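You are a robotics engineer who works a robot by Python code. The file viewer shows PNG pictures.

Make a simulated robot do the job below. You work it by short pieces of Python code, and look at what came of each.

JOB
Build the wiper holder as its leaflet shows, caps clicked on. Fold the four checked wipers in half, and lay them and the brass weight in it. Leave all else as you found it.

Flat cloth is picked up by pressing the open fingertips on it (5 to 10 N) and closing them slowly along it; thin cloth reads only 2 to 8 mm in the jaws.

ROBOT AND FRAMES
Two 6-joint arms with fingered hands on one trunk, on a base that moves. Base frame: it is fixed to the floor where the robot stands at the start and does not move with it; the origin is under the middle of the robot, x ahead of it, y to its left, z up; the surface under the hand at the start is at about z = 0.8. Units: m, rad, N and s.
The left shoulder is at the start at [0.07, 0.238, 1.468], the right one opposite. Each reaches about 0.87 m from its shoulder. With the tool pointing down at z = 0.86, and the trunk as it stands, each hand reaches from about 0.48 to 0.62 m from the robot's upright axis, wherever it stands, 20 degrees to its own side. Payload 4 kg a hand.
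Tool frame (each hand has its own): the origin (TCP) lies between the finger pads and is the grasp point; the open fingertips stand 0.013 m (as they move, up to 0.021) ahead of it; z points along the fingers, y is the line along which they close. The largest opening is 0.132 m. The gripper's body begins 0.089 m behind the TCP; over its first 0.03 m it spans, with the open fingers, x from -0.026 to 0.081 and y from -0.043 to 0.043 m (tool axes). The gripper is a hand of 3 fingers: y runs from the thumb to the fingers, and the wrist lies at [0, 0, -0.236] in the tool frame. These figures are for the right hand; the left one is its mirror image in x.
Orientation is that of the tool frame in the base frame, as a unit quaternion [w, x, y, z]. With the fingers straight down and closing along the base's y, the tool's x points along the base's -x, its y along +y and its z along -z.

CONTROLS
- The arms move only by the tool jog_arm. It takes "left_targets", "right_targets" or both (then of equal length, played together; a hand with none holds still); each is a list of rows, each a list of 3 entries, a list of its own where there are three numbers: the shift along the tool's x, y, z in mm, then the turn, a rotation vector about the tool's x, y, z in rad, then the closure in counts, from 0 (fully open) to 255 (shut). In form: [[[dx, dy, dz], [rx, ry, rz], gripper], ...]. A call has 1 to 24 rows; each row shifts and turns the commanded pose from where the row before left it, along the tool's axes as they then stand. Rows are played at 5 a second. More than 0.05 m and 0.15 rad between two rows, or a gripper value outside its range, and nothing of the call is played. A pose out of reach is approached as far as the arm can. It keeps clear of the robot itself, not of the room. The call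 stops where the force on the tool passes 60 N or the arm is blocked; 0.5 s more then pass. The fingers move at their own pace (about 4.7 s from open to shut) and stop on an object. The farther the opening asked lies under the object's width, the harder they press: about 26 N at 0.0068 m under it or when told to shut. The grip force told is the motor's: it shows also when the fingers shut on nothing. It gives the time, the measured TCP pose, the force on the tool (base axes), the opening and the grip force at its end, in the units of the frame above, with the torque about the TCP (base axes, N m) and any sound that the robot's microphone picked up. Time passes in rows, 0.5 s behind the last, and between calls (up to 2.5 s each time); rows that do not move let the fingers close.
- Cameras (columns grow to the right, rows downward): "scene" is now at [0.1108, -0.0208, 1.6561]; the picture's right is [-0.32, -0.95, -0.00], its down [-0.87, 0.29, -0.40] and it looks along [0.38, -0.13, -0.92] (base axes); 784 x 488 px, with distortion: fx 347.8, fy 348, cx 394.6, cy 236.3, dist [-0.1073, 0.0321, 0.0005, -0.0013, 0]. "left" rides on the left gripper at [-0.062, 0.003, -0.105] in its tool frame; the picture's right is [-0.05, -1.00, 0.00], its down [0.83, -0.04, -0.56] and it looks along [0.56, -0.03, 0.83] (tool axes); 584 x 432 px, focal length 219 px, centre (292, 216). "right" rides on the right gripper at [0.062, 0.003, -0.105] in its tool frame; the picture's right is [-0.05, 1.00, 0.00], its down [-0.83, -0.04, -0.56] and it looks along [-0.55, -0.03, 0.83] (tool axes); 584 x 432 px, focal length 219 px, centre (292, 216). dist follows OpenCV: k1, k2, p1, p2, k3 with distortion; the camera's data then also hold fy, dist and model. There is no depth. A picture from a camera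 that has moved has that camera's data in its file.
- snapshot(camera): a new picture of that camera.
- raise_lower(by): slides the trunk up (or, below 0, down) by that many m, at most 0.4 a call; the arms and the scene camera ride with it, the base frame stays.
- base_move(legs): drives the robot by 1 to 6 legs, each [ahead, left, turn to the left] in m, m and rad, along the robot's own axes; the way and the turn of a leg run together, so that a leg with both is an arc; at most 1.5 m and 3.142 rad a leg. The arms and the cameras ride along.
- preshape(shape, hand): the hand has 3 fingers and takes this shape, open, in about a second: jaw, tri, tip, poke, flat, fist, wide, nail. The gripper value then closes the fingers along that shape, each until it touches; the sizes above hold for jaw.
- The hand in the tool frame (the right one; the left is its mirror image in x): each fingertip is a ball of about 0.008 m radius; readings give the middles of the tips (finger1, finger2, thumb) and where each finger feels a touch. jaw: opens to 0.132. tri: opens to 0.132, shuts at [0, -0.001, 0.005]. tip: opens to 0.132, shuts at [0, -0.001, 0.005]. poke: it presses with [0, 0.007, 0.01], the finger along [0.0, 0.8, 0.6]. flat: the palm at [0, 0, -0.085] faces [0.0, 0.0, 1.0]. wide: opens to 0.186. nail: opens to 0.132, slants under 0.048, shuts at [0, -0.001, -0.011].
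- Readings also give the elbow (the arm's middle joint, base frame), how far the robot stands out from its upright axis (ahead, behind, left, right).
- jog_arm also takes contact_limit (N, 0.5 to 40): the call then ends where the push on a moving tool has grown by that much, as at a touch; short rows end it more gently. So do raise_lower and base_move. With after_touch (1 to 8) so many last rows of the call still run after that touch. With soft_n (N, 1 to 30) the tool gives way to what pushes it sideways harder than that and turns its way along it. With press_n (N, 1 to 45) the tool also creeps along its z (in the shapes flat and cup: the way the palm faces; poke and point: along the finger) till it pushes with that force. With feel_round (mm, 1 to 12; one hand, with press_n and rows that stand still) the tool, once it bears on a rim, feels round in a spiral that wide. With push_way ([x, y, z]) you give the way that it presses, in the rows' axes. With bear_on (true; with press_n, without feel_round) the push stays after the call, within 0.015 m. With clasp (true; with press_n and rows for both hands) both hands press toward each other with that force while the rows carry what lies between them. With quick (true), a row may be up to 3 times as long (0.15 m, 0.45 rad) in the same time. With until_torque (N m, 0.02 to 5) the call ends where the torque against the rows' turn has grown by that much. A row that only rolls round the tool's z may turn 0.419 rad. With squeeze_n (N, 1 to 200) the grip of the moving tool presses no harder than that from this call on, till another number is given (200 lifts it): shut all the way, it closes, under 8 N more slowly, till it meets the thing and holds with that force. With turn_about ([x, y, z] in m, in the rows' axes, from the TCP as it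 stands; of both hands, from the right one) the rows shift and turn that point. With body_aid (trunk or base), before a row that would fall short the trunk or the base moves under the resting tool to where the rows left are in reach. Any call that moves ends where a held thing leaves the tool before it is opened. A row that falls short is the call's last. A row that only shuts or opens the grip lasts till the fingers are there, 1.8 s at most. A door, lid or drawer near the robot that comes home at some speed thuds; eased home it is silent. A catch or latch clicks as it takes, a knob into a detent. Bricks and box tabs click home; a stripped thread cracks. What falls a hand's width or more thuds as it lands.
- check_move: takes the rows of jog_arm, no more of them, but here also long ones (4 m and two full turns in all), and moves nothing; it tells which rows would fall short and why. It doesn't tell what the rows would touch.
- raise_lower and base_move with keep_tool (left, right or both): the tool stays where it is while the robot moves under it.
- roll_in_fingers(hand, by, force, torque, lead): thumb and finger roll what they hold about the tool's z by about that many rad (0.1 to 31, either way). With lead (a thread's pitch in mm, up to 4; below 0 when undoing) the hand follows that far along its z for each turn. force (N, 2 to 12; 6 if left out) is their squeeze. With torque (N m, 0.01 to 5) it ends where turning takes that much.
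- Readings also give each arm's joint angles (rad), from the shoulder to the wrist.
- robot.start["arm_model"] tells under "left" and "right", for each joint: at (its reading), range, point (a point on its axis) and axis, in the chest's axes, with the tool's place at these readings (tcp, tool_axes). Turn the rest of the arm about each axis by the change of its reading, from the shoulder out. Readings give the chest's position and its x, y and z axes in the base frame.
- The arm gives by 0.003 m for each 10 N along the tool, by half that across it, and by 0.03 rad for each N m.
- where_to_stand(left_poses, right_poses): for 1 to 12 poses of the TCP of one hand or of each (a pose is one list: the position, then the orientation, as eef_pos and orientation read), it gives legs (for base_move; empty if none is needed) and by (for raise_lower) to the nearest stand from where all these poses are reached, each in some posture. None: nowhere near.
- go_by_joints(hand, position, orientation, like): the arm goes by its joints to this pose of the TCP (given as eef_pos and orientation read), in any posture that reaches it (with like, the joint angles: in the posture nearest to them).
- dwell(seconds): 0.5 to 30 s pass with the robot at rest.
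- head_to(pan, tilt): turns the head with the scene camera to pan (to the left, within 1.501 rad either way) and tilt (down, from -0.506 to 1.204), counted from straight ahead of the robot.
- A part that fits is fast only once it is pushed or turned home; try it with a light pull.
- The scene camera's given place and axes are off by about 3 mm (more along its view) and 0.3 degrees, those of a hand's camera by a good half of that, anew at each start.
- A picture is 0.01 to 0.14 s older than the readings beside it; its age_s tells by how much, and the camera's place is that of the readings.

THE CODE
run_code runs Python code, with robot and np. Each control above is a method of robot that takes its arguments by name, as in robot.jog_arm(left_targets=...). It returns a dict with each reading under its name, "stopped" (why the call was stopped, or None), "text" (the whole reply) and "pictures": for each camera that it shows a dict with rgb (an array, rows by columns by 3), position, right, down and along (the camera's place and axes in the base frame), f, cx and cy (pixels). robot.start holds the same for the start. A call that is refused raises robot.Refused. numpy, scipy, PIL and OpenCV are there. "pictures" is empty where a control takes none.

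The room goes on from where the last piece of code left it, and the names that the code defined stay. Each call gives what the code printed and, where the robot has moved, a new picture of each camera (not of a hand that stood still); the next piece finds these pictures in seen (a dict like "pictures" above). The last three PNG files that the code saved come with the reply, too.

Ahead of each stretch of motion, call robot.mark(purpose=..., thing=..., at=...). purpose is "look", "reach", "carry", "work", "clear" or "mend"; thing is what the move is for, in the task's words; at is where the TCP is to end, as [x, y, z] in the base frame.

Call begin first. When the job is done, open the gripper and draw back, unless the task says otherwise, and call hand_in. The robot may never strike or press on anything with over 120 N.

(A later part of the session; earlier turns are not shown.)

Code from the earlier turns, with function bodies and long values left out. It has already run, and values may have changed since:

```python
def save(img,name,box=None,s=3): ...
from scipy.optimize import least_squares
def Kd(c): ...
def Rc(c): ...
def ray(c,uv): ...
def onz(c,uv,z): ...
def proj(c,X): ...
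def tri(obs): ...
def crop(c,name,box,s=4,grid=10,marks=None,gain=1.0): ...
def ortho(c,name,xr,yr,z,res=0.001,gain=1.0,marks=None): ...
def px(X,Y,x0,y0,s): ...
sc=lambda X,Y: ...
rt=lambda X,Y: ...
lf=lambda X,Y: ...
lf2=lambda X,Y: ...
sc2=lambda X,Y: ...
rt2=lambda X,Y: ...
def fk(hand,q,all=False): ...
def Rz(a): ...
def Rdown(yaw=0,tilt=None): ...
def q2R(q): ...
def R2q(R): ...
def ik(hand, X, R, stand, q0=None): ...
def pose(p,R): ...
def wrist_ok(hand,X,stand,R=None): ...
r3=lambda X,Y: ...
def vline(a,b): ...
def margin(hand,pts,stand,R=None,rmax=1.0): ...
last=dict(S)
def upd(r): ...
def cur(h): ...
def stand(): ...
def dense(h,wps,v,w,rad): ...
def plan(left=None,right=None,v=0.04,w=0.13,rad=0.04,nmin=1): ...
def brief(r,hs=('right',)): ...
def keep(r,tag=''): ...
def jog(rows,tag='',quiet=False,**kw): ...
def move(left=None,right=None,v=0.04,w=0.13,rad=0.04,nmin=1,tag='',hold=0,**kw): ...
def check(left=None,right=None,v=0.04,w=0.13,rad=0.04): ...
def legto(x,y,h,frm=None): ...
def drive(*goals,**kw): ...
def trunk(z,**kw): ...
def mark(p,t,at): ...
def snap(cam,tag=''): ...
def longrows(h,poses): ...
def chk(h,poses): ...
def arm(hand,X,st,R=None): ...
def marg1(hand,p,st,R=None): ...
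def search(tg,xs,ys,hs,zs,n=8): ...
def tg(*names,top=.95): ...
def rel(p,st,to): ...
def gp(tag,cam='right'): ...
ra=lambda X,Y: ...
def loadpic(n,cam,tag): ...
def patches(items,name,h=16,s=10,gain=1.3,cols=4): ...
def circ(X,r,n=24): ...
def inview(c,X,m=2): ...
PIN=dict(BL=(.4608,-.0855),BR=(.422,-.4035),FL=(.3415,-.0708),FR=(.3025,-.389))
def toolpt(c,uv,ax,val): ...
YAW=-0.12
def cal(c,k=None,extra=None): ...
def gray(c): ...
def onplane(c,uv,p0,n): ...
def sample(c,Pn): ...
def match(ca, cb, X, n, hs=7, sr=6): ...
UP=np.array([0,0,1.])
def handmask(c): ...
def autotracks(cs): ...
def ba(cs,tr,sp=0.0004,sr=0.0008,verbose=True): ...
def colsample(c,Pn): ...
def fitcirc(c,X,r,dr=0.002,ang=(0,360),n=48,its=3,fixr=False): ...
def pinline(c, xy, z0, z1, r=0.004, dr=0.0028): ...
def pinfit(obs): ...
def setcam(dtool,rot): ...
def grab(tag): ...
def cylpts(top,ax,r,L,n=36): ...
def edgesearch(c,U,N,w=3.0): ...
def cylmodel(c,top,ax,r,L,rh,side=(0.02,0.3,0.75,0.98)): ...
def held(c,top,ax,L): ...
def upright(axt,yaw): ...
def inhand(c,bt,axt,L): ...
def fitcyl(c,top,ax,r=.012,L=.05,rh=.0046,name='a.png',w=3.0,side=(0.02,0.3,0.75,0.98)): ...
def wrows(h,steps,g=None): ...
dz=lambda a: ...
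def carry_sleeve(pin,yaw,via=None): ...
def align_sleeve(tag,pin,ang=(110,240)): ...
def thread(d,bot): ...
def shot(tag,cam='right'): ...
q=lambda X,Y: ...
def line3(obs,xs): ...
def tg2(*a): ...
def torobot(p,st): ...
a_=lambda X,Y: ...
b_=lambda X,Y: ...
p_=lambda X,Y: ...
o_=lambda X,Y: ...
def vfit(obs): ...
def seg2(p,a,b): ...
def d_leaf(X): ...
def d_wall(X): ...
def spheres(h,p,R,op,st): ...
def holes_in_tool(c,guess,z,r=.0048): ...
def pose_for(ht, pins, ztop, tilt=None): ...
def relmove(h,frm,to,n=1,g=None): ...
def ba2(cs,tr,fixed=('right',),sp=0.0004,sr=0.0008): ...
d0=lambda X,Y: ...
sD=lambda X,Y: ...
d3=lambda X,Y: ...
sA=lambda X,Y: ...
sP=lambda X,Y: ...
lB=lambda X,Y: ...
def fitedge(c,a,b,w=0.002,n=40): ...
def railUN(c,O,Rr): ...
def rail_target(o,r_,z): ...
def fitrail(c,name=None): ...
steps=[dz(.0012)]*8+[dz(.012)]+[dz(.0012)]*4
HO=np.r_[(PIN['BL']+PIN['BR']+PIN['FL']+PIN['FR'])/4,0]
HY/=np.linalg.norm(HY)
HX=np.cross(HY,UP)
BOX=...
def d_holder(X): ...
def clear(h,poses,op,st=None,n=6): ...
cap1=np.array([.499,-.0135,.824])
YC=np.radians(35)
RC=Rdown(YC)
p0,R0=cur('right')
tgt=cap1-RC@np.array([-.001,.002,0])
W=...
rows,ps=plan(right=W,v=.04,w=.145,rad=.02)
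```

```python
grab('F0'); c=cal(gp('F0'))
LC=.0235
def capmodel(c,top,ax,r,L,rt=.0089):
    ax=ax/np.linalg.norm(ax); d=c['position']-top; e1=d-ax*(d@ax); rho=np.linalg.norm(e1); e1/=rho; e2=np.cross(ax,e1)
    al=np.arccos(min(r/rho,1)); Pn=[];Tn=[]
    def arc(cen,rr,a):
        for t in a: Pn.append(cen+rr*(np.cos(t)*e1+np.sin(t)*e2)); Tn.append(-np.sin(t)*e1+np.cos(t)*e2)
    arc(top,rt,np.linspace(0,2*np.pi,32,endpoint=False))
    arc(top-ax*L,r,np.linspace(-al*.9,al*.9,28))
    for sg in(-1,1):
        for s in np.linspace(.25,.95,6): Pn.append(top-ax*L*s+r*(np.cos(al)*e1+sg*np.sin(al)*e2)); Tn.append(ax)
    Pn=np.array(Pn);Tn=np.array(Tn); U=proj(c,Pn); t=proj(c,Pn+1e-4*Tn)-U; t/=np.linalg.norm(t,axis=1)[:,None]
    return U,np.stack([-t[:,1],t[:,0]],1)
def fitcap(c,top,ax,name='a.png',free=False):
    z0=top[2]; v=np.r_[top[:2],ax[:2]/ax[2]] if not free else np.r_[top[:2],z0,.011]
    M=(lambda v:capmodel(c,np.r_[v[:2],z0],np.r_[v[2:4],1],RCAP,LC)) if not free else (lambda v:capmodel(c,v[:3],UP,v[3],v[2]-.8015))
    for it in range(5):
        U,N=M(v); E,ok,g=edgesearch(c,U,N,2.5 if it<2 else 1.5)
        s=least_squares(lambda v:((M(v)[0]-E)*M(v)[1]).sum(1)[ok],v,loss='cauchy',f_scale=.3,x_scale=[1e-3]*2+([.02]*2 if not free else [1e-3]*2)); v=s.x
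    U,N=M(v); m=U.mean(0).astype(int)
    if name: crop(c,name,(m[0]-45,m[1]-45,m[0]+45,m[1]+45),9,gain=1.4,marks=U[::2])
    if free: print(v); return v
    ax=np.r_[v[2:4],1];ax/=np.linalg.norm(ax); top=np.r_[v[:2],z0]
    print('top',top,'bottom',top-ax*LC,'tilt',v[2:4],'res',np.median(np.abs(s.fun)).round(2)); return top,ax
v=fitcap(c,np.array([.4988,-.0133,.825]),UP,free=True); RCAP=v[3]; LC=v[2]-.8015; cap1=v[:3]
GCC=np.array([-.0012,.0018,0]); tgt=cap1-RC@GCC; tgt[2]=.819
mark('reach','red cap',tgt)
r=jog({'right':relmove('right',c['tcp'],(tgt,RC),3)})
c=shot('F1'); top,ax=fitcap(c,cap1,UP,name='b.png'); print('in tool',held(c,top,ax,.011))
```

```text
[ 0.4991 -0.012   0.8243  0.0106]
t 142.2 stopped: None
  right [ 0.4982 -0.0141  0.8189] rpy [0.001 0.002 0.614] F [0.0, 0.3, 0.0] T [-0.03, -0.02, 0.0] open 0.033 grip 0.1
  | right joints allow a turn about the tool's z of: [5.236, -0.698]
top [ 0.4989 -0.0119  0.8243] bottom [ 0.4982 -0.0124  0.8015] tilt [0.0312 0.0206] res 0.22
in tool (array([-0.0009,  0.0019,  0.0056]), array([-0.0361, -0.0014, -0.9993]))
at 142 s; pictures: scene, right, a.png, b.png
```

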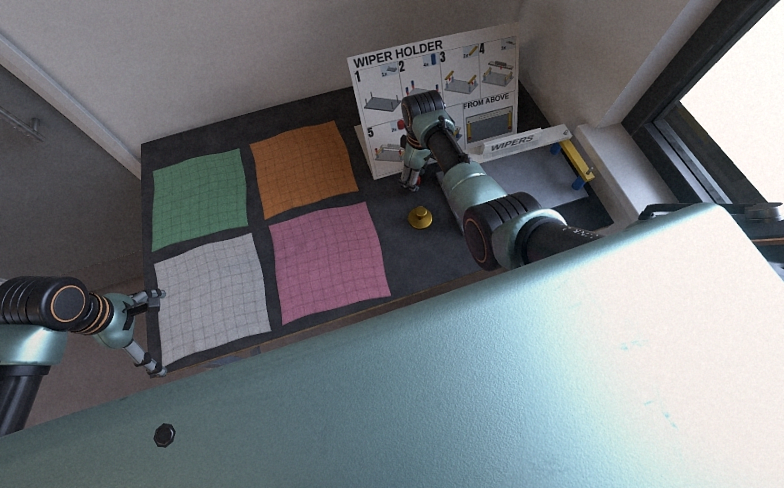

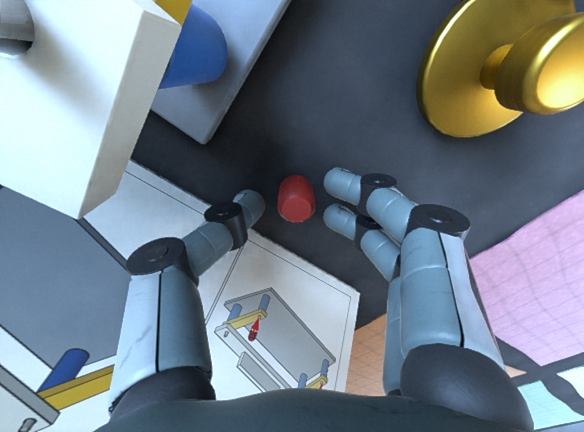

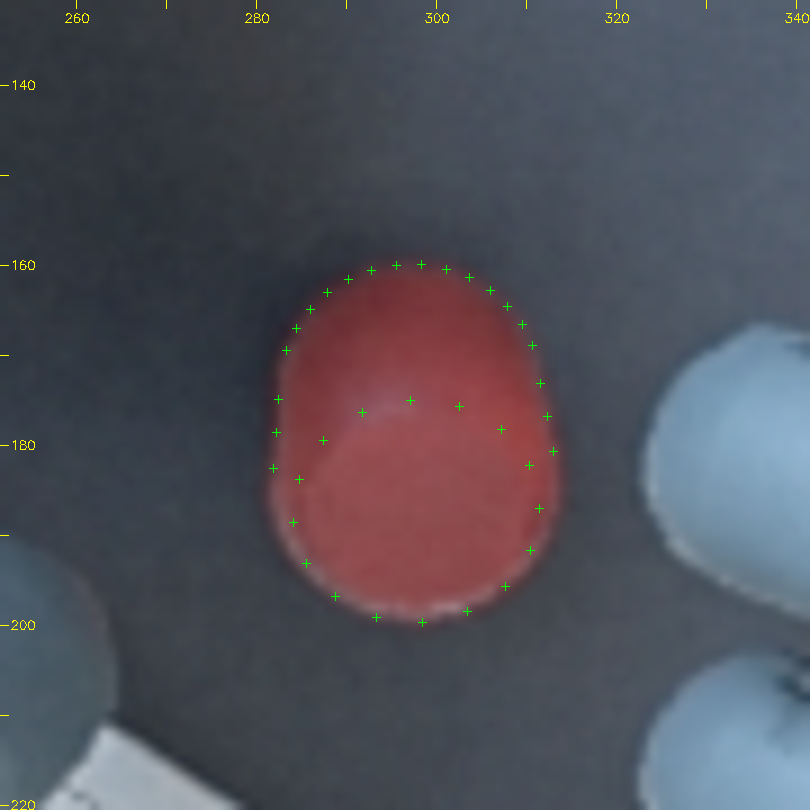

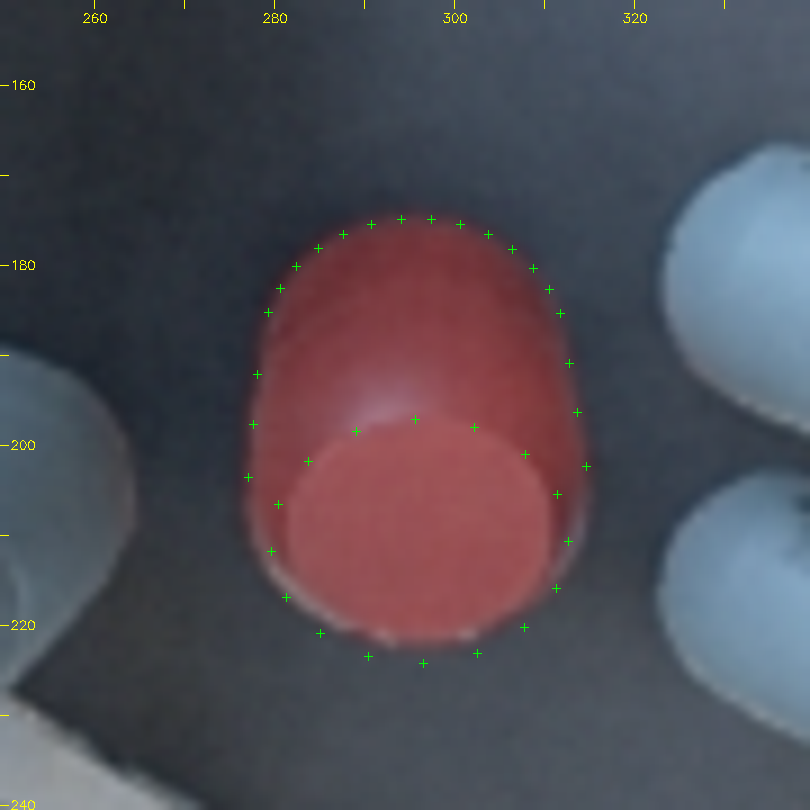

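```python
capmodel.__defaults__=(.008,)
v=fitcap(c,np.array([.4985,-.0122,.8243]),UP,free=True,name=None); RCAP=v[3]; LC=v[2]-.8015; cap1=v[:3]
top,ax=fitcap(c,cap1,UP,name=None); print('in tool',held(c,top,ax,.011))
r=jog({'right':[[[0,0,0],[0,0,0],255]]},squeeze_n=20)
c=shot('F2'); top,ax=fitcap(c,cap1,UP,name='a.png'); bt,axt=held(c,top,ax,LC); print(bt,axt)
```

```text
[ 0.4982 -0.0124  0.8243  0.0105]
top [ 0.4982 -0.0124  0.8243] bottom [ 0.4983 -0.0123  0.8015] tilt [-0.0018 -0.0024] res 0.15
in tool (array([-0.0005,  0.002 ,  0.0057]), array([ 0.004 , -0.0013, -1.    ]))
t 143.7 stopped: None
  right [ 0.4984 -0.0142  0.819 ] rpy [0.001 0.002 0.614] F [0.1, 0.2, 0.0] T [-0.02, 0.01, 0.0] open 0.0112 grip 20.0
  | right_touch: [[0.0086, 0.0092, 0.0051], [-0.0078, 0.0068, 0.0052], [0.0003, -0.0072, 0.0032]]
  | right joints allow a turn about the tool's z of: [5.236, -0.698]
top [ 0.4983 -0.0109  0.8243] bottom [ 0.4989 -0.0118  0.8015] tilt [-0.0254  0.0412] res 0.18
[-0.0012  0.0022  0.0174] [-0.0018  0.0478 -0.9989]
at 144 s; pictures: scene, right, a.png
```

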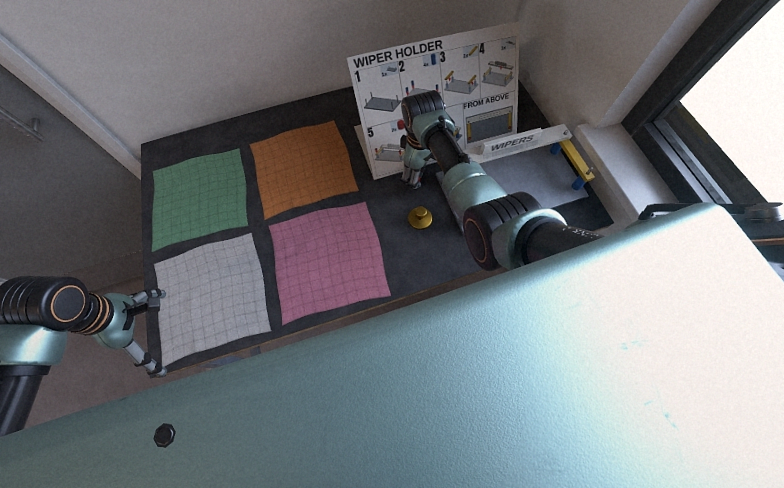

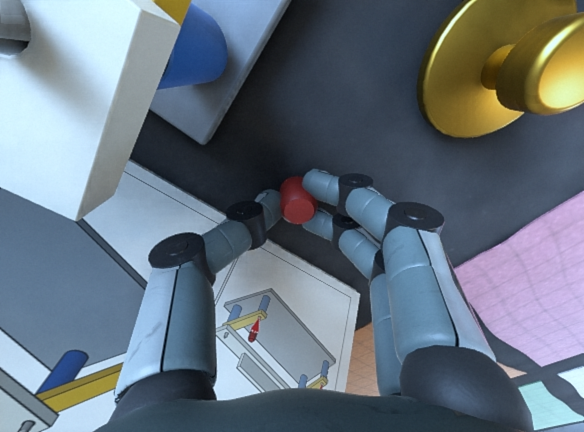

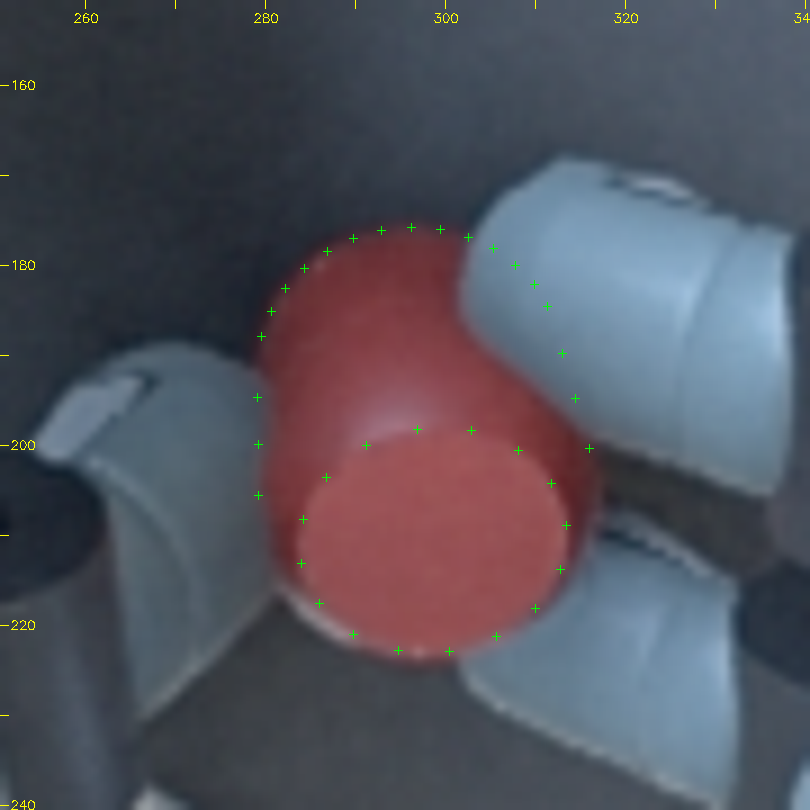

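```python
R=upright(axt,YAW); tgt=np.r_[PIN['FL'],0.903]-R@bt; print(tgt)
p0,R0=cur('right')
W=[dict(p=p0+[0,0,.02],v=.02),dict(p=p0+[-.015,.003,.115],R=R0),dict(p=tgt+[0,0,.015],R=R),dict(p=tgt,v=.01)]
rows,ps=plan(right=W,v=.035,rad=.04); clear('right',ps['right'][:-2],.012); check(right=W+[dict(p=tgt-[0,0,.035])])
mark('carry','red cap',tgt-[0,0,.028])
r=move(right=W,v=.035,rad=.04)
def align_cap(tag,pin):
    c=shot(tag); t0,a0=inhand(c,bt,axt,LC); top,ax=fitcap(c,t0,a0,name=None); bot=top-ax*LC
    U,_=capmodel(c,top,ax,RCAP,LC)
    crop(c,'a.png',(250,130,350,240),8,gain=1.4,marks=np.vstack([U[::2],proj(c,circ((*PIN[pin],.875),.0048,10))]))
    print('hole',fitcirc(c,(*PIN[pin],.875),.0048,ang=(110,240),dr=.0015))
    d=np.r_[PIN[pin]-bot[:2],0]; print('d',d); return d,bot
d,bot=align_cap('F3','FL')
```

```text
[ 0.3398 -0.0738  0.9203]
[(0.0228, ('holder', 'pip'), 0), (0.0243, ('holder', 'tip'), 9), (0.0244, ('holder', 'mid'), 1), (0.0284, ('holder', 'prox'), 0), (0.0287, ('holder', 'cam'), 0), (0.0291, ('holder', 'dip'), 1)]
13 rows: every row is in reach
right fingertips at the last pose, as now bent (base frame): [[0.329, -0.059, 0.88], [0.353, -0.064, 0.88], [0.338, -0.086, 0.881]]
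t 146.4 stopped: None
  right [ 0.3402 -0.0738  0.9195] rpy [ 0.052 -0.003 -0.12 ] F [-0.3, 0.2, 0.0] T [-0.03, -0.06, -0.01] open 0.011 grip 20.0
  | right_touch: [[0.008, 0.0093, 0.0047], [-0.0081, 0.0069, 0.0053], [0.0003, -0.0069, 0.003]]
  | right joints allow a turn about the tool's z of: [4.363, -1.571]
top [ 0.342  -0.0707  0.9249] bottom [ 0.3422 -0.0706  0.9021] tilt [-0.0087 -0.0025] res 0.21
hole (array([ 0.3409, -0.0711,  0.875 ]), np.float64(0.00497694811901217), np.float64(5.717373421421437e-05))
d [-0.0008 -0.0003  0.    ]
at 146 s; pictures: scene, right, a.png
```

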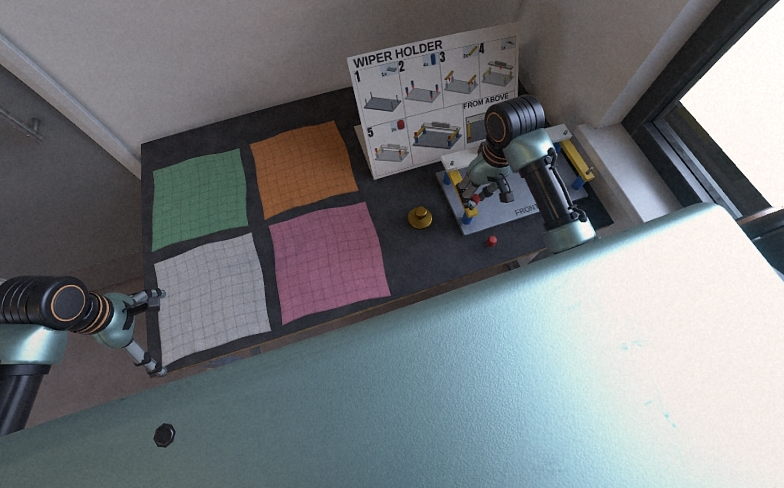

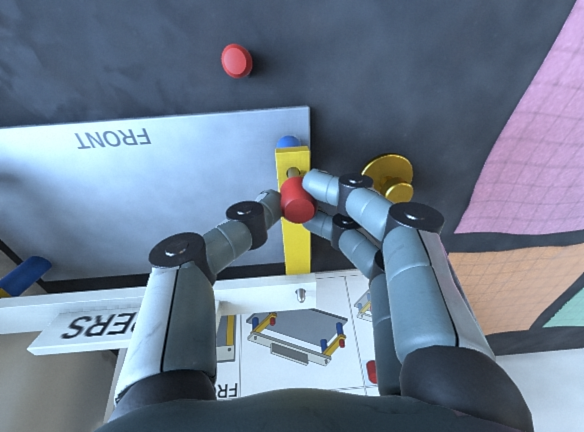

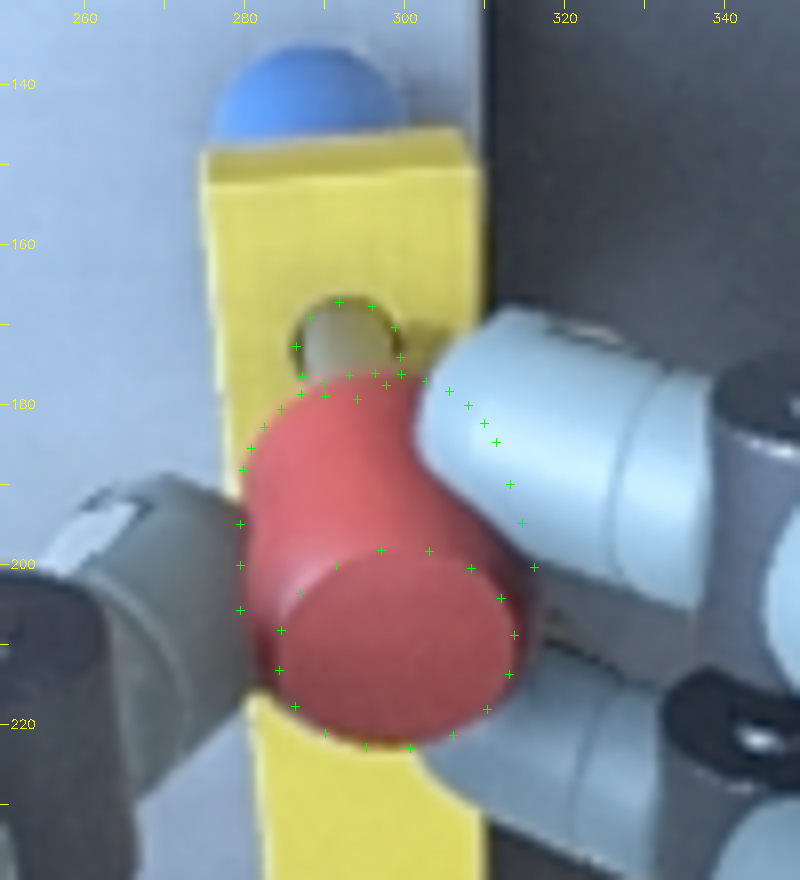

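```python
steps=[d+dz(.002)]+[dz(.0015)]*17
mark('work','red cap',cur('right')[0]+np.sum(steps,0))
r=jog({'right':wrows('right',steps)},contact_limit=4)
```

```text
t 150.4 stopped: stopped in row 17 (right hand): the force on the tool changed by as much as was asked; the commanded pose now lies on the row's line, as far along as the tool got
  right [ 0.3395 -0.0745  0.8978] rpy [ 0.05  -0.005 -0.118] F [1.6, 0.8, 0.9] T [-0.03, -0.06, -0.01] open 0.011 grip 20.4
  | right_touch: [[0.0081, 0.0085, 0.005], [-0.0084, 0.0072, 0.0047], [0.0006, -0.0075, 0.0042]]
  | right joints allow a turn about the tool's z of: [4.363, -1.396]
  | stopped in row 17 (right hand): the force on the tool changed by as much as was asked; the commanded pose now lies on the row's line, as far along as the tool got
at 150 s; pictures: scene, right
```

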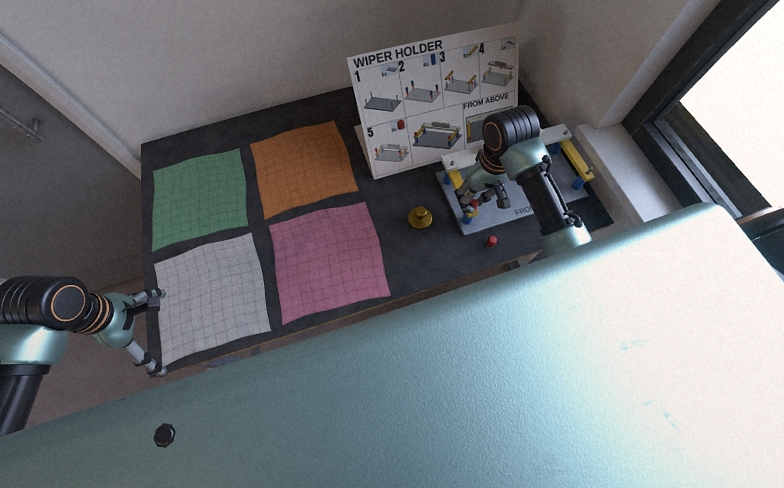

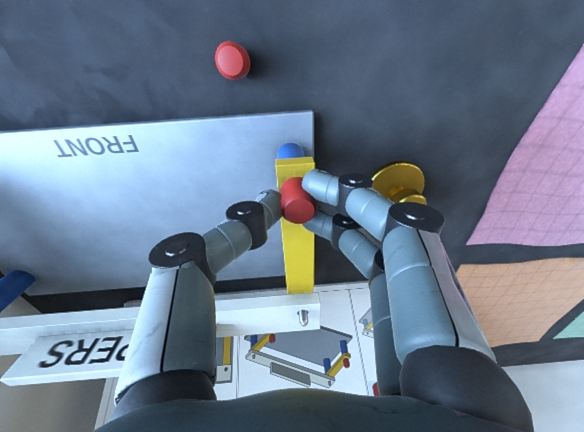

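```python
def downway(h): return [float(a) for a in cur(h)[1].T@np.array([0,0,-1.])]
mark('work','red cap',cur('right')[0]-[0,0,.005])
r=jog({'right':wrows('right',[[.0005,.0003,0]]+[[0,0,0]]*6)},press_n=18,push_way=downway('right'))
print(r['text'][-900:])
```

```text
t 152.0 stopped: None
  right [ 0.3402 -0.0743  0.8948] rpy [ 0.049 -0.011 -0.116] F [-2.0, -0.8, 19.8] T [0.0, -0.03, 0.0] open 0.0115 grip 19.9
  | right_touch: [[0.0085, 0.0088, 0.0043], [-0.008, 0.0075, 0.0042], [-0.0004, -0.0067, 0.0028]]
  | right joints allow a turn about the tool's z of: [4.363, -1.396]
  | heard: snap
0.8948]
right_orientation: [0.007, 0.058, 0.998, 0.024]
right_wrist_force: [-2.0, -0.8, 19.8]
right_mean force: [-0.67, -0.79, 15.41]
right_wrist_torque: [0.0, -0.03, 0.0]
right_opening: 0.0115
right_grasp_force: 19.9
right_shape: jaw
right_fingertips: [[0.0128, 0.0134, 0.0043], [-0.0122, 0.0112, 0.0047], [0.0, -0.0132, 0.0031]]
right_touch: [[0.0085, 0.0088, 0.0043], [-0.008, 0.0075, 0.0042], [-0.0004, -0.0067, 0.0028]]
right_joint angles: [-0.002, 0.311, 0.0, 1.819, 0.372, -1.789, -1.48]
right_elbow: [0.023, -0.066, 1.085]
right joints allow a turn about the tool's z of: [4.363, -1.396]
trunk travel left (down, up): [-0.836, 0.104]
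robot x, y, heading: [-0.0391, 0.2792, -0.119]
stands out: [0.45, 0.26, 0.54, 0.4]
chest position: [-0.037, 0.2809, 1.3901]
chest axes: [[0.9935, -0.1141, 0.0003], [0.1141, 0.9935, -0.0014], [-0.0002, 0.0014, 1.0]]
head pan, tilt: [-0.328, 1.154]
heard: snap
at 152 s; pictures: scene, right
```

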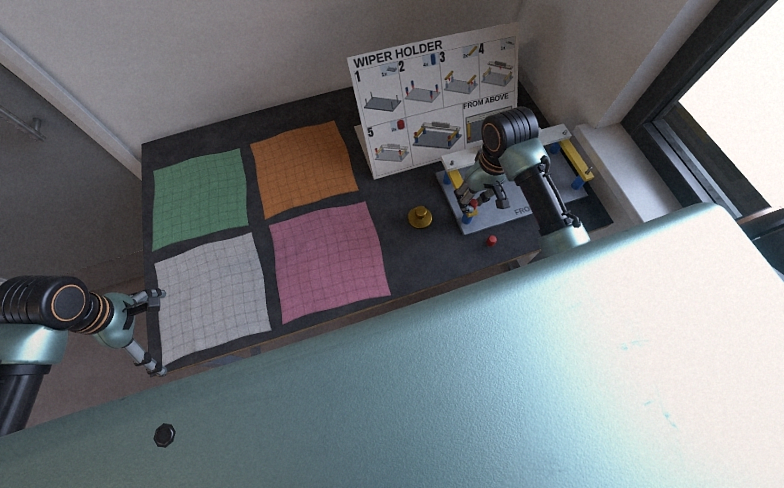

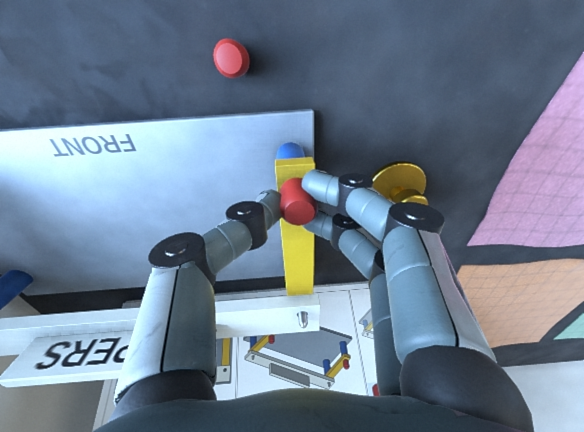

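```python
grab('F4')
mark('work','red cap',cur('right')[0]+[0,0,.002])
r=upd(robot.dwell(seconds=.5)); brief(r)
Fz=last['right_wrist_force'][2]
up=max(Fz,0)*.0003+.0011
r=jog({'right':wrows('right',[[0,0,up/2]]*2+[[0,0,0]]*2)}); print(last.get('right_mean force'))
```

```text
t 152.5 stopped: None
  right [ 0.3402 -0.0742  0.8949] rpy [ 0.049 -0.013 -0.116] F [-1.7, -1.1, 19.1] T [-0.01, -0.05, 0.0] open 0.0115 grip 19.9
  | right_touch: [[0.008, 0.0093, 0.0039], [-0.008, 0.0076, 0.0041], [0.0001, -0.0077, 0.0025]]
t 153.4 stopped: None
  right [ 0.34   -0.0743  0.896 ] rpy [ 0.051 -0.007 -0.118] F [2.0, -0.3, 5.0] T [-0.04, -0.04, 0.0] open 0.0115 grip 20.0
  | right_touch: [[0.0081, 0.0091, 0.0034], [-0.0075, 0.007, 0.0044], [-0.0004, -0.007, 0.0032]]
  | right joints allow a turn about the tool's z of: [4.363, -1.396]
[1.66, -0.05, 5.22]
at 153 s; pictures: scene
```

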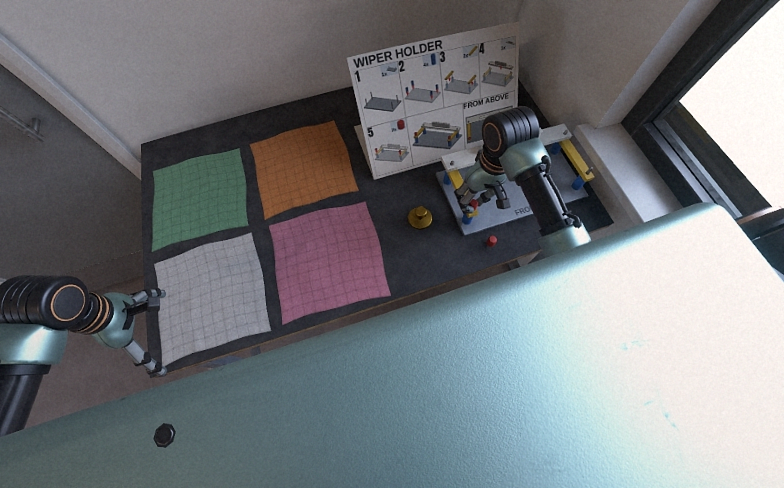

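```python
r=jog({'right':wrows('right',[[0,0,.002]]*2+[[0,0,0]]*2)}); print(last.get('right_mean force'))
```

```text
t 154.3 stopped: None
  right [ 0.34   -0.0744  0.8968] rpy [ 0.05  -0.005 -0.118] F [1.9, 1.1, -2.9] T [-0.03, -0.06, 0.0] open 0.011 grip 20.1
  | right_touch: [[0.0077, 0.0092, 0.0051], [-0.0083, 0.0066, 0.0053], [0.0008, -0.0072, 0.0037]]
  | right joints allow a turn about the tool's z of: [4.363, -1.396]
[1.63, 1.01, -2.31]
at 154 s; pictures: scene
```

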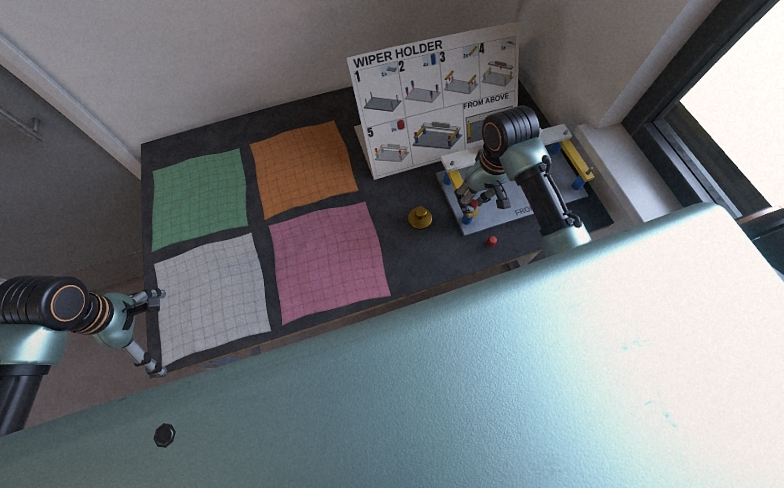

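```python
c=cal(gp('F4')); cap2=fitcirc(c,(.2666,-.0986,.8243),.008,dr=.0012); print(cap2); cap2=cap2[0]
R=Rdown(YAW); tgt=cap2-R@GCC; tgt[2]=.819
mark('clear','red cap',cur('right')[0]+[0,0,.03])
r=jog({'right':[[[0,0,0],[0,0,0],192]]})
p0,R0=cur('right')
W=[dict(p=p0+[0,0,.032],R=R0,g=190),dict(p=tgt+[0,0,.1],R=R),dict(p=tgt+[0,0,.03]),dict(p=tgt,v=.013)]
rows,ps=plan(right=W,v=.033,rad=.02); clear('right',ps['right'][3:],.033); check(right=W,rad=.02)
mark('reach','red cap',tgt)
r=move(right=W,v=.033,rad=.02)
c=shot('F5'); top,ax=fitcap(c,cap2,UP,name=None); it_=held(c,top,ax,.011); print('in tool',it_)
```

```text
(array([ 0.2676, -0.0994,  0.8243]), np.float64(0.008014398490658239), np.float64(5.271648564787561e-05))
t 155.7 stopped: None
  right [ 0.3398 -0.0741  0.8979] rpy [ 0.05  -0.005 -0.118] F [-0.2, 0.3, -0.3] T [-0.04, -0.04, 0.0] open 0.0325 grip 0.1
  | right joints allow a turn about the tool's z of: [4.363, -1.396]
[(0.027, ('holder', 'pip'), 5), (0.028, ('holder', 'mid'), 3), (0.029, ('holder', 'dip'), 2), (0.032, ('holder', 'prox'), 5), (0.0351, ('holder', 'tip'), 1), (0.0462, ('holder', 'palm'), 5)]
8 rows: every row is in reach
right fingertips at the last pose, as now bent (base frame): [[0.257, -0.074, 0.812], [0.281, -0.077, 0.812], [0.263, -0.125, 0.814]]
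t 157.9 stopped: None
  right [ 0.2663 -0.1012  0.8187] rpy [ 0.004 -0.002 -0.128] F [-0.1, 0.1, -0.2] T [-0.01, -0.03, 0.01] open 0.034 grip 0.0
  | right joints allow a turn about the tool's z of: [4.363, -1.396]
top [ 0.2673 -0.0997  0.8243] bottom [ 0.2674 -0.1     0.8015] tilt [-0.0018  0.013 ] res 0.18
in tool (array([-0.001 ,  0.0014,  0.0053]), array([ 0.0026,  0.015 , -0.9999]))
at 158 s; pictures: scene, right
```

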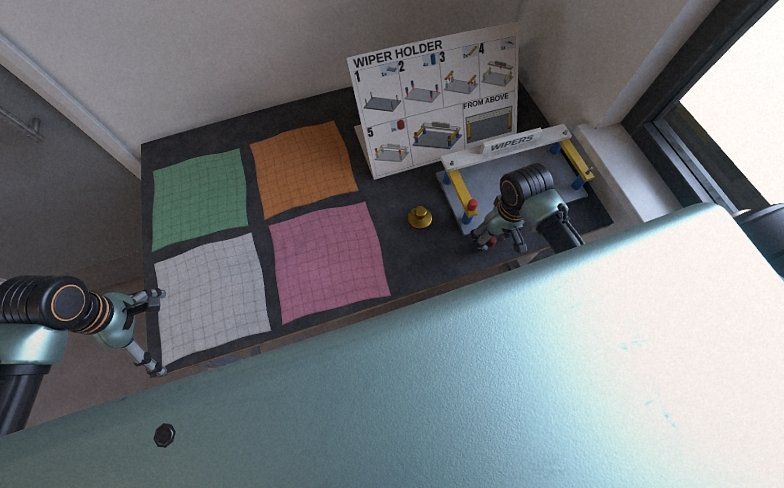

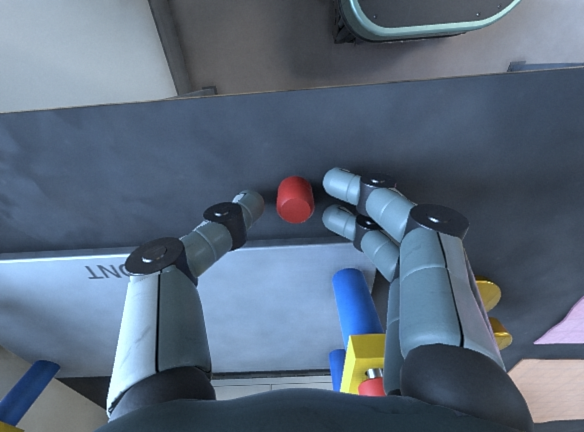

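```python
r=jog({'right':[[[0,-.5,0],[0,0,0],255]]},squeeze_n=20)
c=shot('F6'); top,ax=fitcap(c,top,UP,name='b.png'); bt,axt=held(c,top,ax,LC); print(bt,axt)
R=upright(axt,YAW); tgt=np.r_[PIN['FR'],0.903]-R@bt; print(tgt)
p0,R0=cur('right')
W=[dict(p=p0+[0,0,.02],v=.02),dict(p=p0+[0,-.08,.11],R=R),dict(p=tgt+[0,0,.016]),dict(p=tgt,v=.01)]
rows,ps=plan(right=W,v=.035,rad=.04); clear('right',ps['right'][:-3],.012); clear('right',[(tgt-[0,0,.025],R)],.033,n=9); check(right=W+[dict(p=tgt-[0,0,.035])])
if abs(axt[2])>.995:
    mark('carry','red cap',tgt-[0,0,.025])
    r=move(right=W,v=.035,rad=.04)
    d,bot=align_cap('F7','FR')
```

```text
t 160.0 stopped: None
  right [ 0.2659 -0.1014  0.8185] rpy [ 0.004 -0.002 -0.128] F [0.1, 0.1, -0.3] T [-0.02, 0.0, 0.01] open 0.011 grip 13.9
  | right_touch: [[0.0078, 0.0088, 0.005], [-0.0069, 0.0079, 0.0047], [0.0005, -0.0071, 0.0038]]
  | right joints allow a turn about the tool's z of: [4.363, -1.396]
top [ 0.2669 -0.0976  0.8243] bottom [ 0.2672 -0.0986  0.8016] tilt [-0.0137  0.0438] res 0.2
[-0.0011  0.0029  0.0169] [ 0.0184  0.0441 -0.9989]
[ 0.3031 -0.3925  0.9198]
[(0.026, ('holder', 'tip'), 9), (0.0275, ('holder', 'pip'), 0), (0.0281, ('holder', 'mid'), 0), (0.0307, ('holder', 'dip'), 1), (0.0373, ('holder', 'prox'), 0), (0.0515, ('holder', 'palm'), 0)]
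[(0.01, ('holder', 'tip'), 0), (0.0158, ('holder', 'dip'), 0), (0.0174, ('wall', 'tip'), 0), (0.0243, ('wall', 'dip'), 0), (0.0309, ('holder', 'mid'), 0), (0.0346, ('wall', 'mid'), 0), (0.0475, ('holder', 'pip'), 0), (0.0486, ('wall', 'pip'), 0), (0.0637, ('holder', 'prox'), 0)]
13 rows: every row is in reach
right fingertips at the last pose, as now bent (base frame): [[0.294, -0.377, 0.881], [0.318, -0.381, 0.881], [0.303, -0.405, 0.881]]
t 163.7 stopped: None
  right [ 0.3043 -0.3917  0.9205] rpy [ 0.041  0.02  -0.116] F [-0.1, 0.2, -0.4] T [-0.03, -0.02, 0.0] open 0.0112 grip 14.2
  | right_touch: [[0.0079, 0.0091, 0.0046], [-0.0063, 0.0079, 0.0045], [-0.0002, -0.0069, 0.0036]]
  | right joints allow a turn about the tool's z of: [4.887, -1.047]
top [ 0.3058 -0.3885  0.9265] bottom [ 0.306  -0.3883  0.9037] tilt [-0.0096 -0.0095] res 0.22
hole (array([ 0.3036, -0.3894,  0.875 ]), np.float64(0.004669219870395631), np.float64(6.4022984862965e-05))
d [-0.0017 -0.0007  0.    ]
at 164 s; pictures: scene, right, b.png, a.png
```

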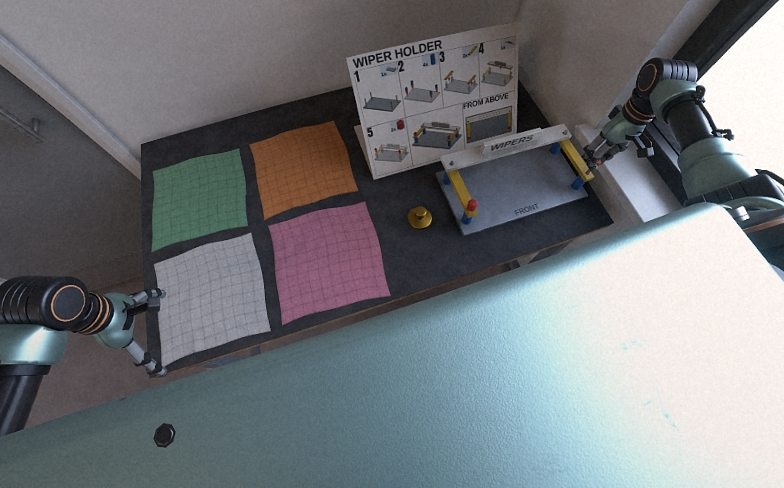

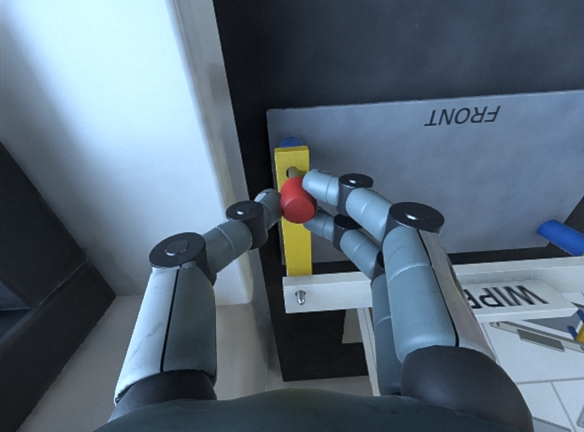

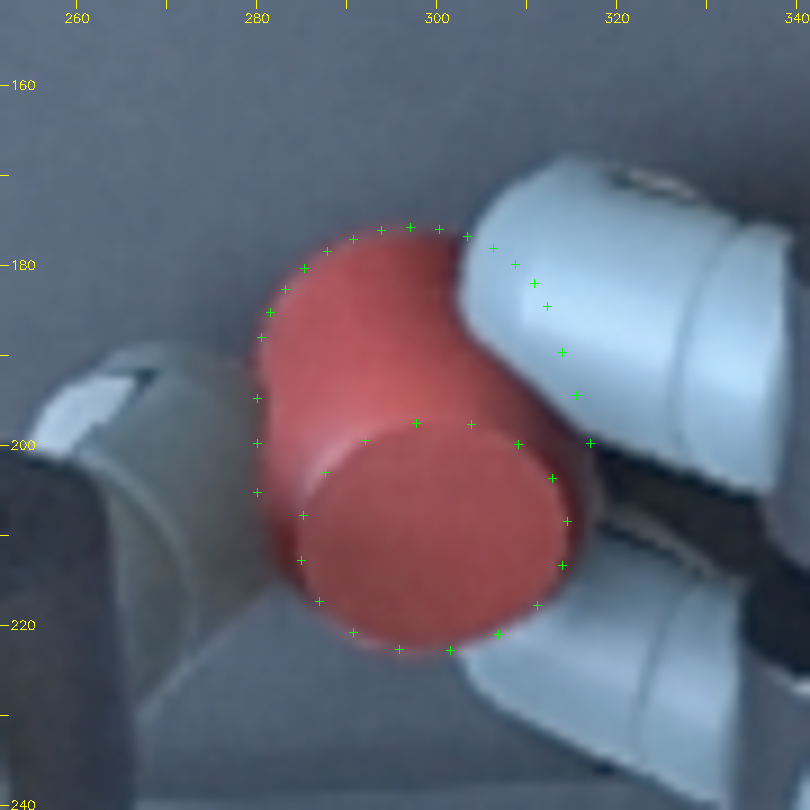

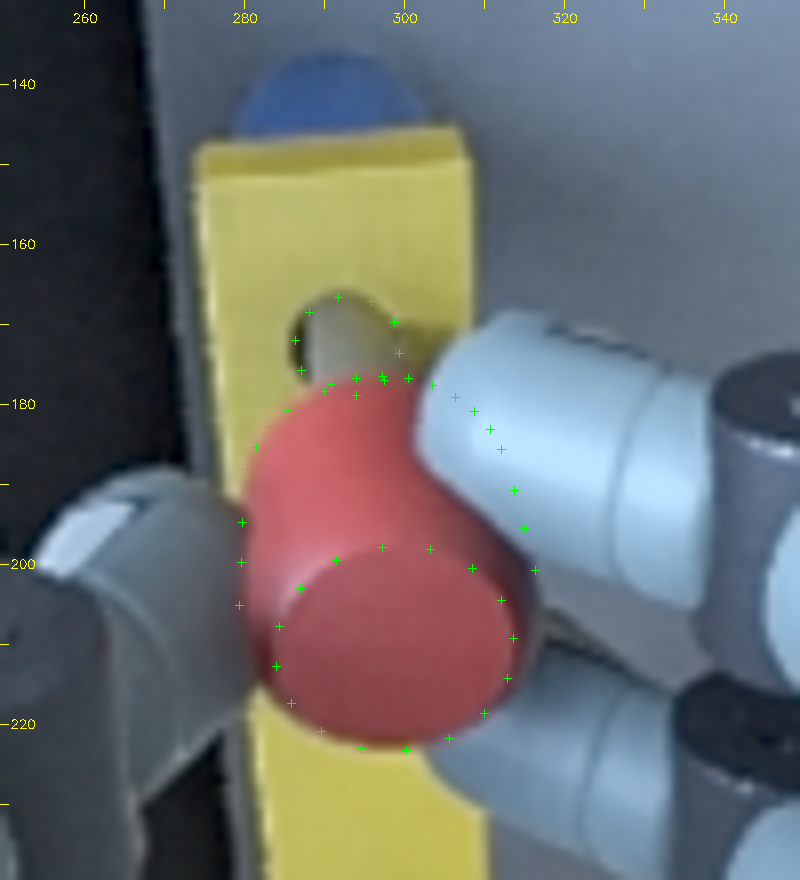

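```python
steps=[d+np.array([.0003,.0003,0])+dz(.003)]+[dz(.0015)]*17
mark('work','red cap',cur('right')[0]+np.sum(steps,0))
r=jog({'right':wrows('right',steps)},contact_limit=4)
if last['right_eef_pos'][2]<.901:
    F=np.array(last['right_wrist_force']); 
    r=jog({'right':wrows('right',[[F[0]*.0002,F[1]*.0002,0]]+[[0,0,0]]*6)},press_n=17,push_way=downway('right'))
```

```text
t 167.7 stopped: stopped in row 17 (right hand): the force on the tool changed by as much as was asked; the commanded pose now lies on the row's line, as far along as the tool got
  right [ 0.3031 -0.3925  0.8977] rpy [ 0.041  0.02  -0.116] F [0.0, 0.9, 0.6] T [-0.06, -0.04, 0.0] open 0.011 grip 19.9
  | right_touch: [[0.0082, 0.0091, 0.0043], [-0.0067, 0.0077, 0.0042], [0.0001, -0.0077, 0.0041]]
  | right joints allow a turn about the tool's z of: [4.887, -0.873]
  | stopped in row 17 (right hand): the force on the tool changed by as much as was asked; the commanded pose now lies on the row's line, as far along as the tool got
t 169.4 stopped: None
  right [ 0.3033 -0.3922  0.8945] rpy [ 0.037  0.018 -0.116] F [-2.9, 0.3, 16.4] T [-0.02, -0.01, 0.0] open 0.013 grip 20.4
  | right_touch: [[0.0086, 0.0091, 0.004], [-0.0079, 0.0077, 0.0039], [-0.0001, -0.0065, 0.0033]]
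  | right joints allow a turn about the tool's z of: [5.061, -0.873]
  | heard: snap
at 169 s; pictures: scene, right
```

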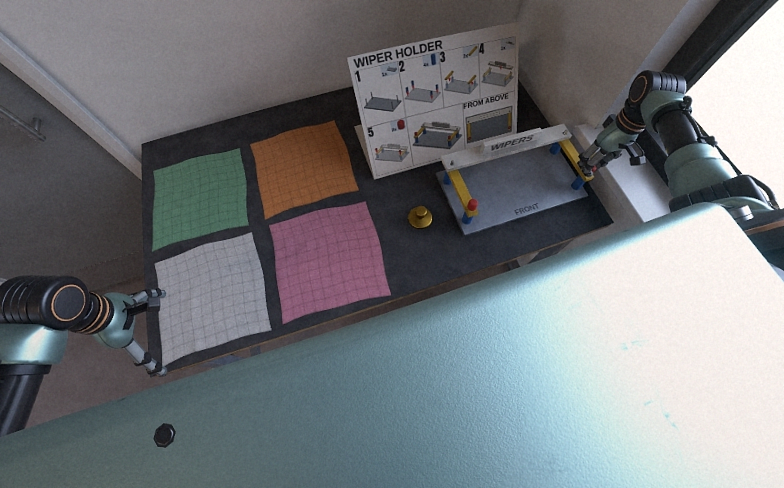

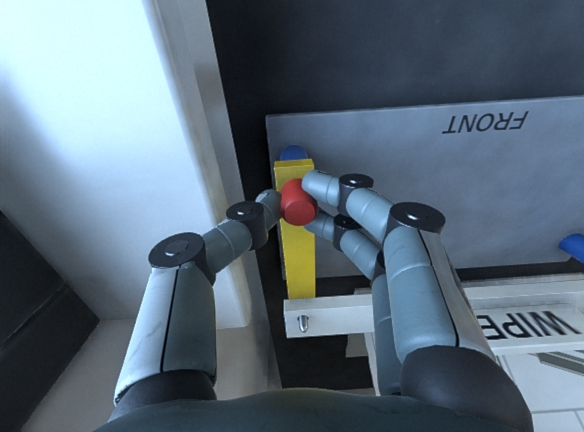

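```python
mark('work','red cap',cur('right')[0]+[0,0,.002])
r=jog({'right':wrows('right',[[0,0,.0033]]*3+[[0,0,0]]*2)}); print(last.get('right_mean force'))
if last['right_wrist_force'][2]<-1.5 and last['right_eef_pos'][2]<.8985:
    mark('clear','red cap',cur('right')[0]+[0,0,.03])
    r=jog({'right':[[[0,0,0],[0,0,0],195]]})
ortho(cal(gp('D0','scene')),'a.png',(0.2,0.95),(0.05,0.75),0.8026,0.0006,1.3)
```

```text
t 171.4 stopped: None
  right [ 0.3031 -0.3923  0.8958] rpy [ 0.041  0.018 -0.116] F [0.7, 2.1, 3.0] T [-0.05, -0.04, 0.0] open 0.0123 grip 20.1
  | right_touch: [[0.0072, 0.009, 0.0044], [-0.0073, 0.0087, 0.004], [-0.0001, -0.0066, 0.0043]]
  | right joints allow a turn about the tool's z of: [4.887, -0.873]
[0.0, 1.32, 1.64]
at 171 s; pictures: scene, a.png
```

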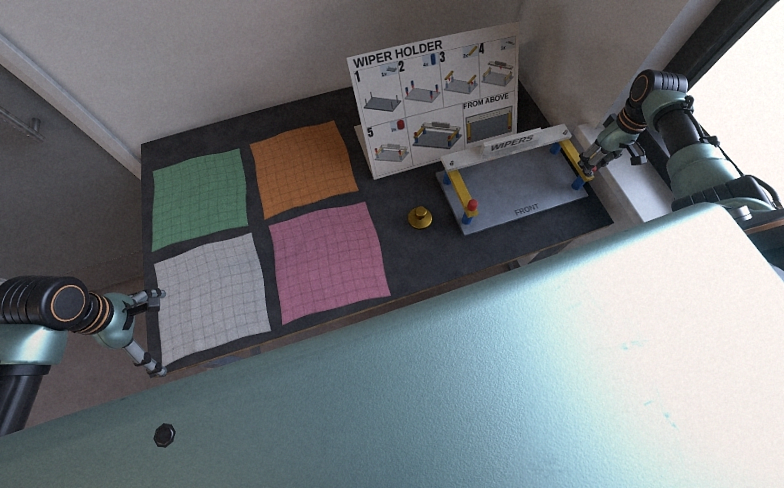

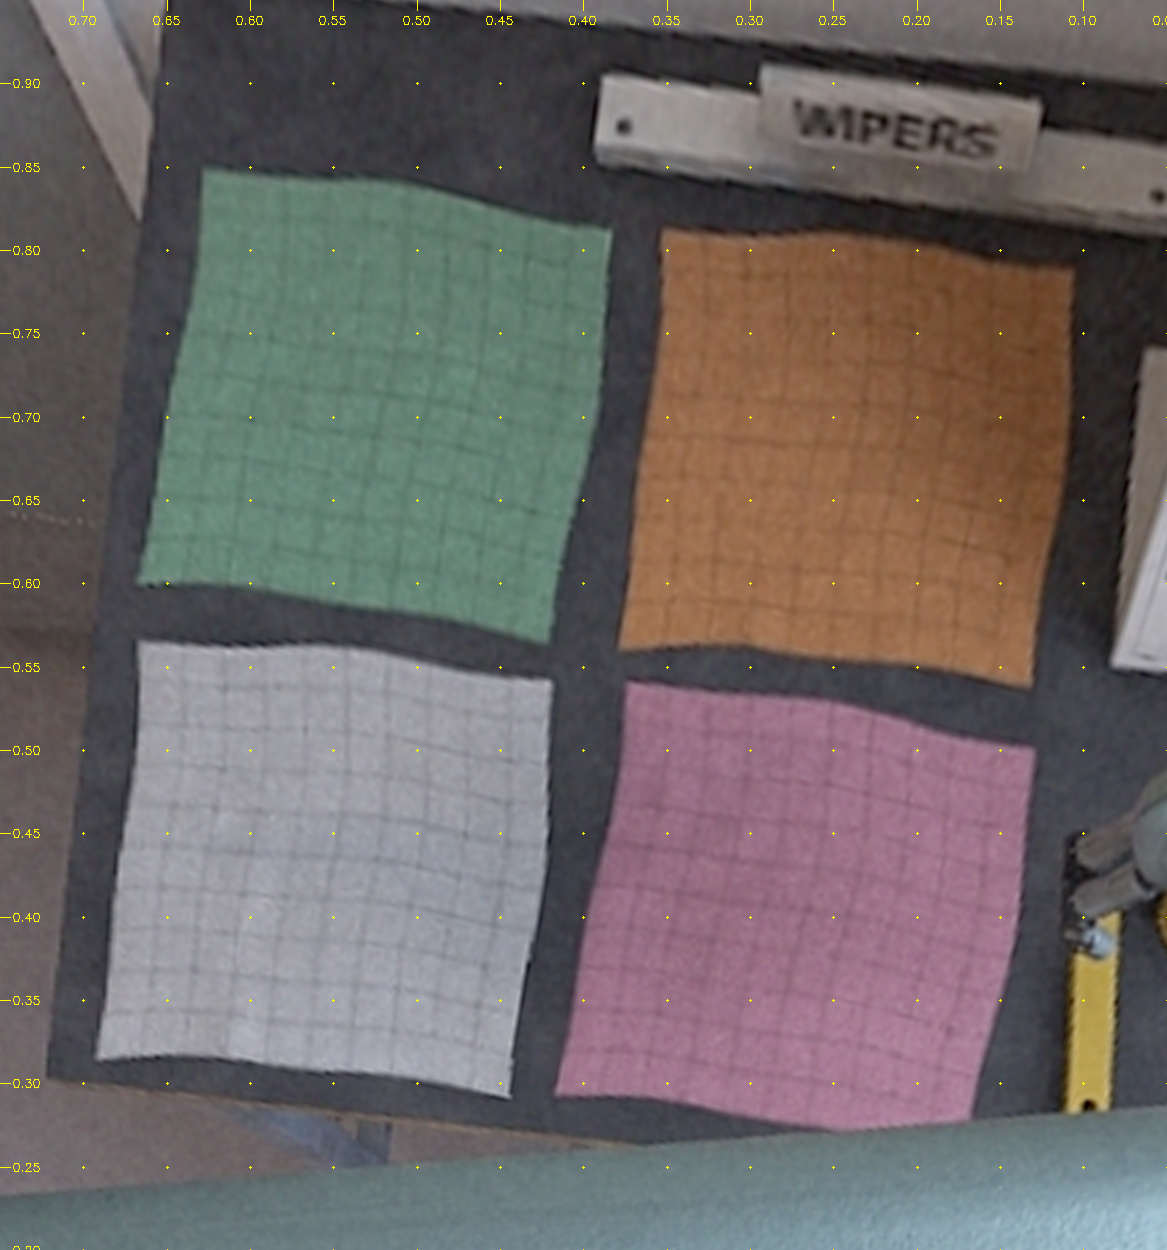

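```python
r=jog({'right':wrows('right',[[0,0,.002]]*2+[[0,0,0]]*2)}); print(last.get('right_mean force'))
if last['right_wrist_force'][2]<-1.5 and last['right_eef_pos'][2]<.8985:
    mark('clear','red cap',cur('right')[0]+[0,0,.03])
    r=jog({'right':[[[0,0,0],[0,0,0],195]]})
```

```text
t 172.6 stopped: None
  right [ 0.3031 -0.3925  0.8967] rpy [ 0.043  0.021 -0.118] F [0.4, 1.5, -5.1] T [-0.07, -0.04, -0.01] open 0.0112 grip 20.2
  | right_touch: [[0.0081, 0.0092, 0.0049], [-0.0077, 0.0084, 0.0051], [-0.0001, -0.0078, 0.0034]]
  | right joints allow a turn about the tool's z of: [4.887, -0.873]
[0.44, 2.75, -3.23]
t 174.7 stopped: None
  right [ 0.3031 -0.3928  0.8965] rpy [ 0.041  0.02  -0.116] F [-0.2, 0.2, -0.4] T [-0.03, -0.03, 0.0] open 0.0318 grip 0.0
  | right joints allow a turn about the tool's z of: [4.887, -0.873]
at 175 s; pictures: scene, right
```

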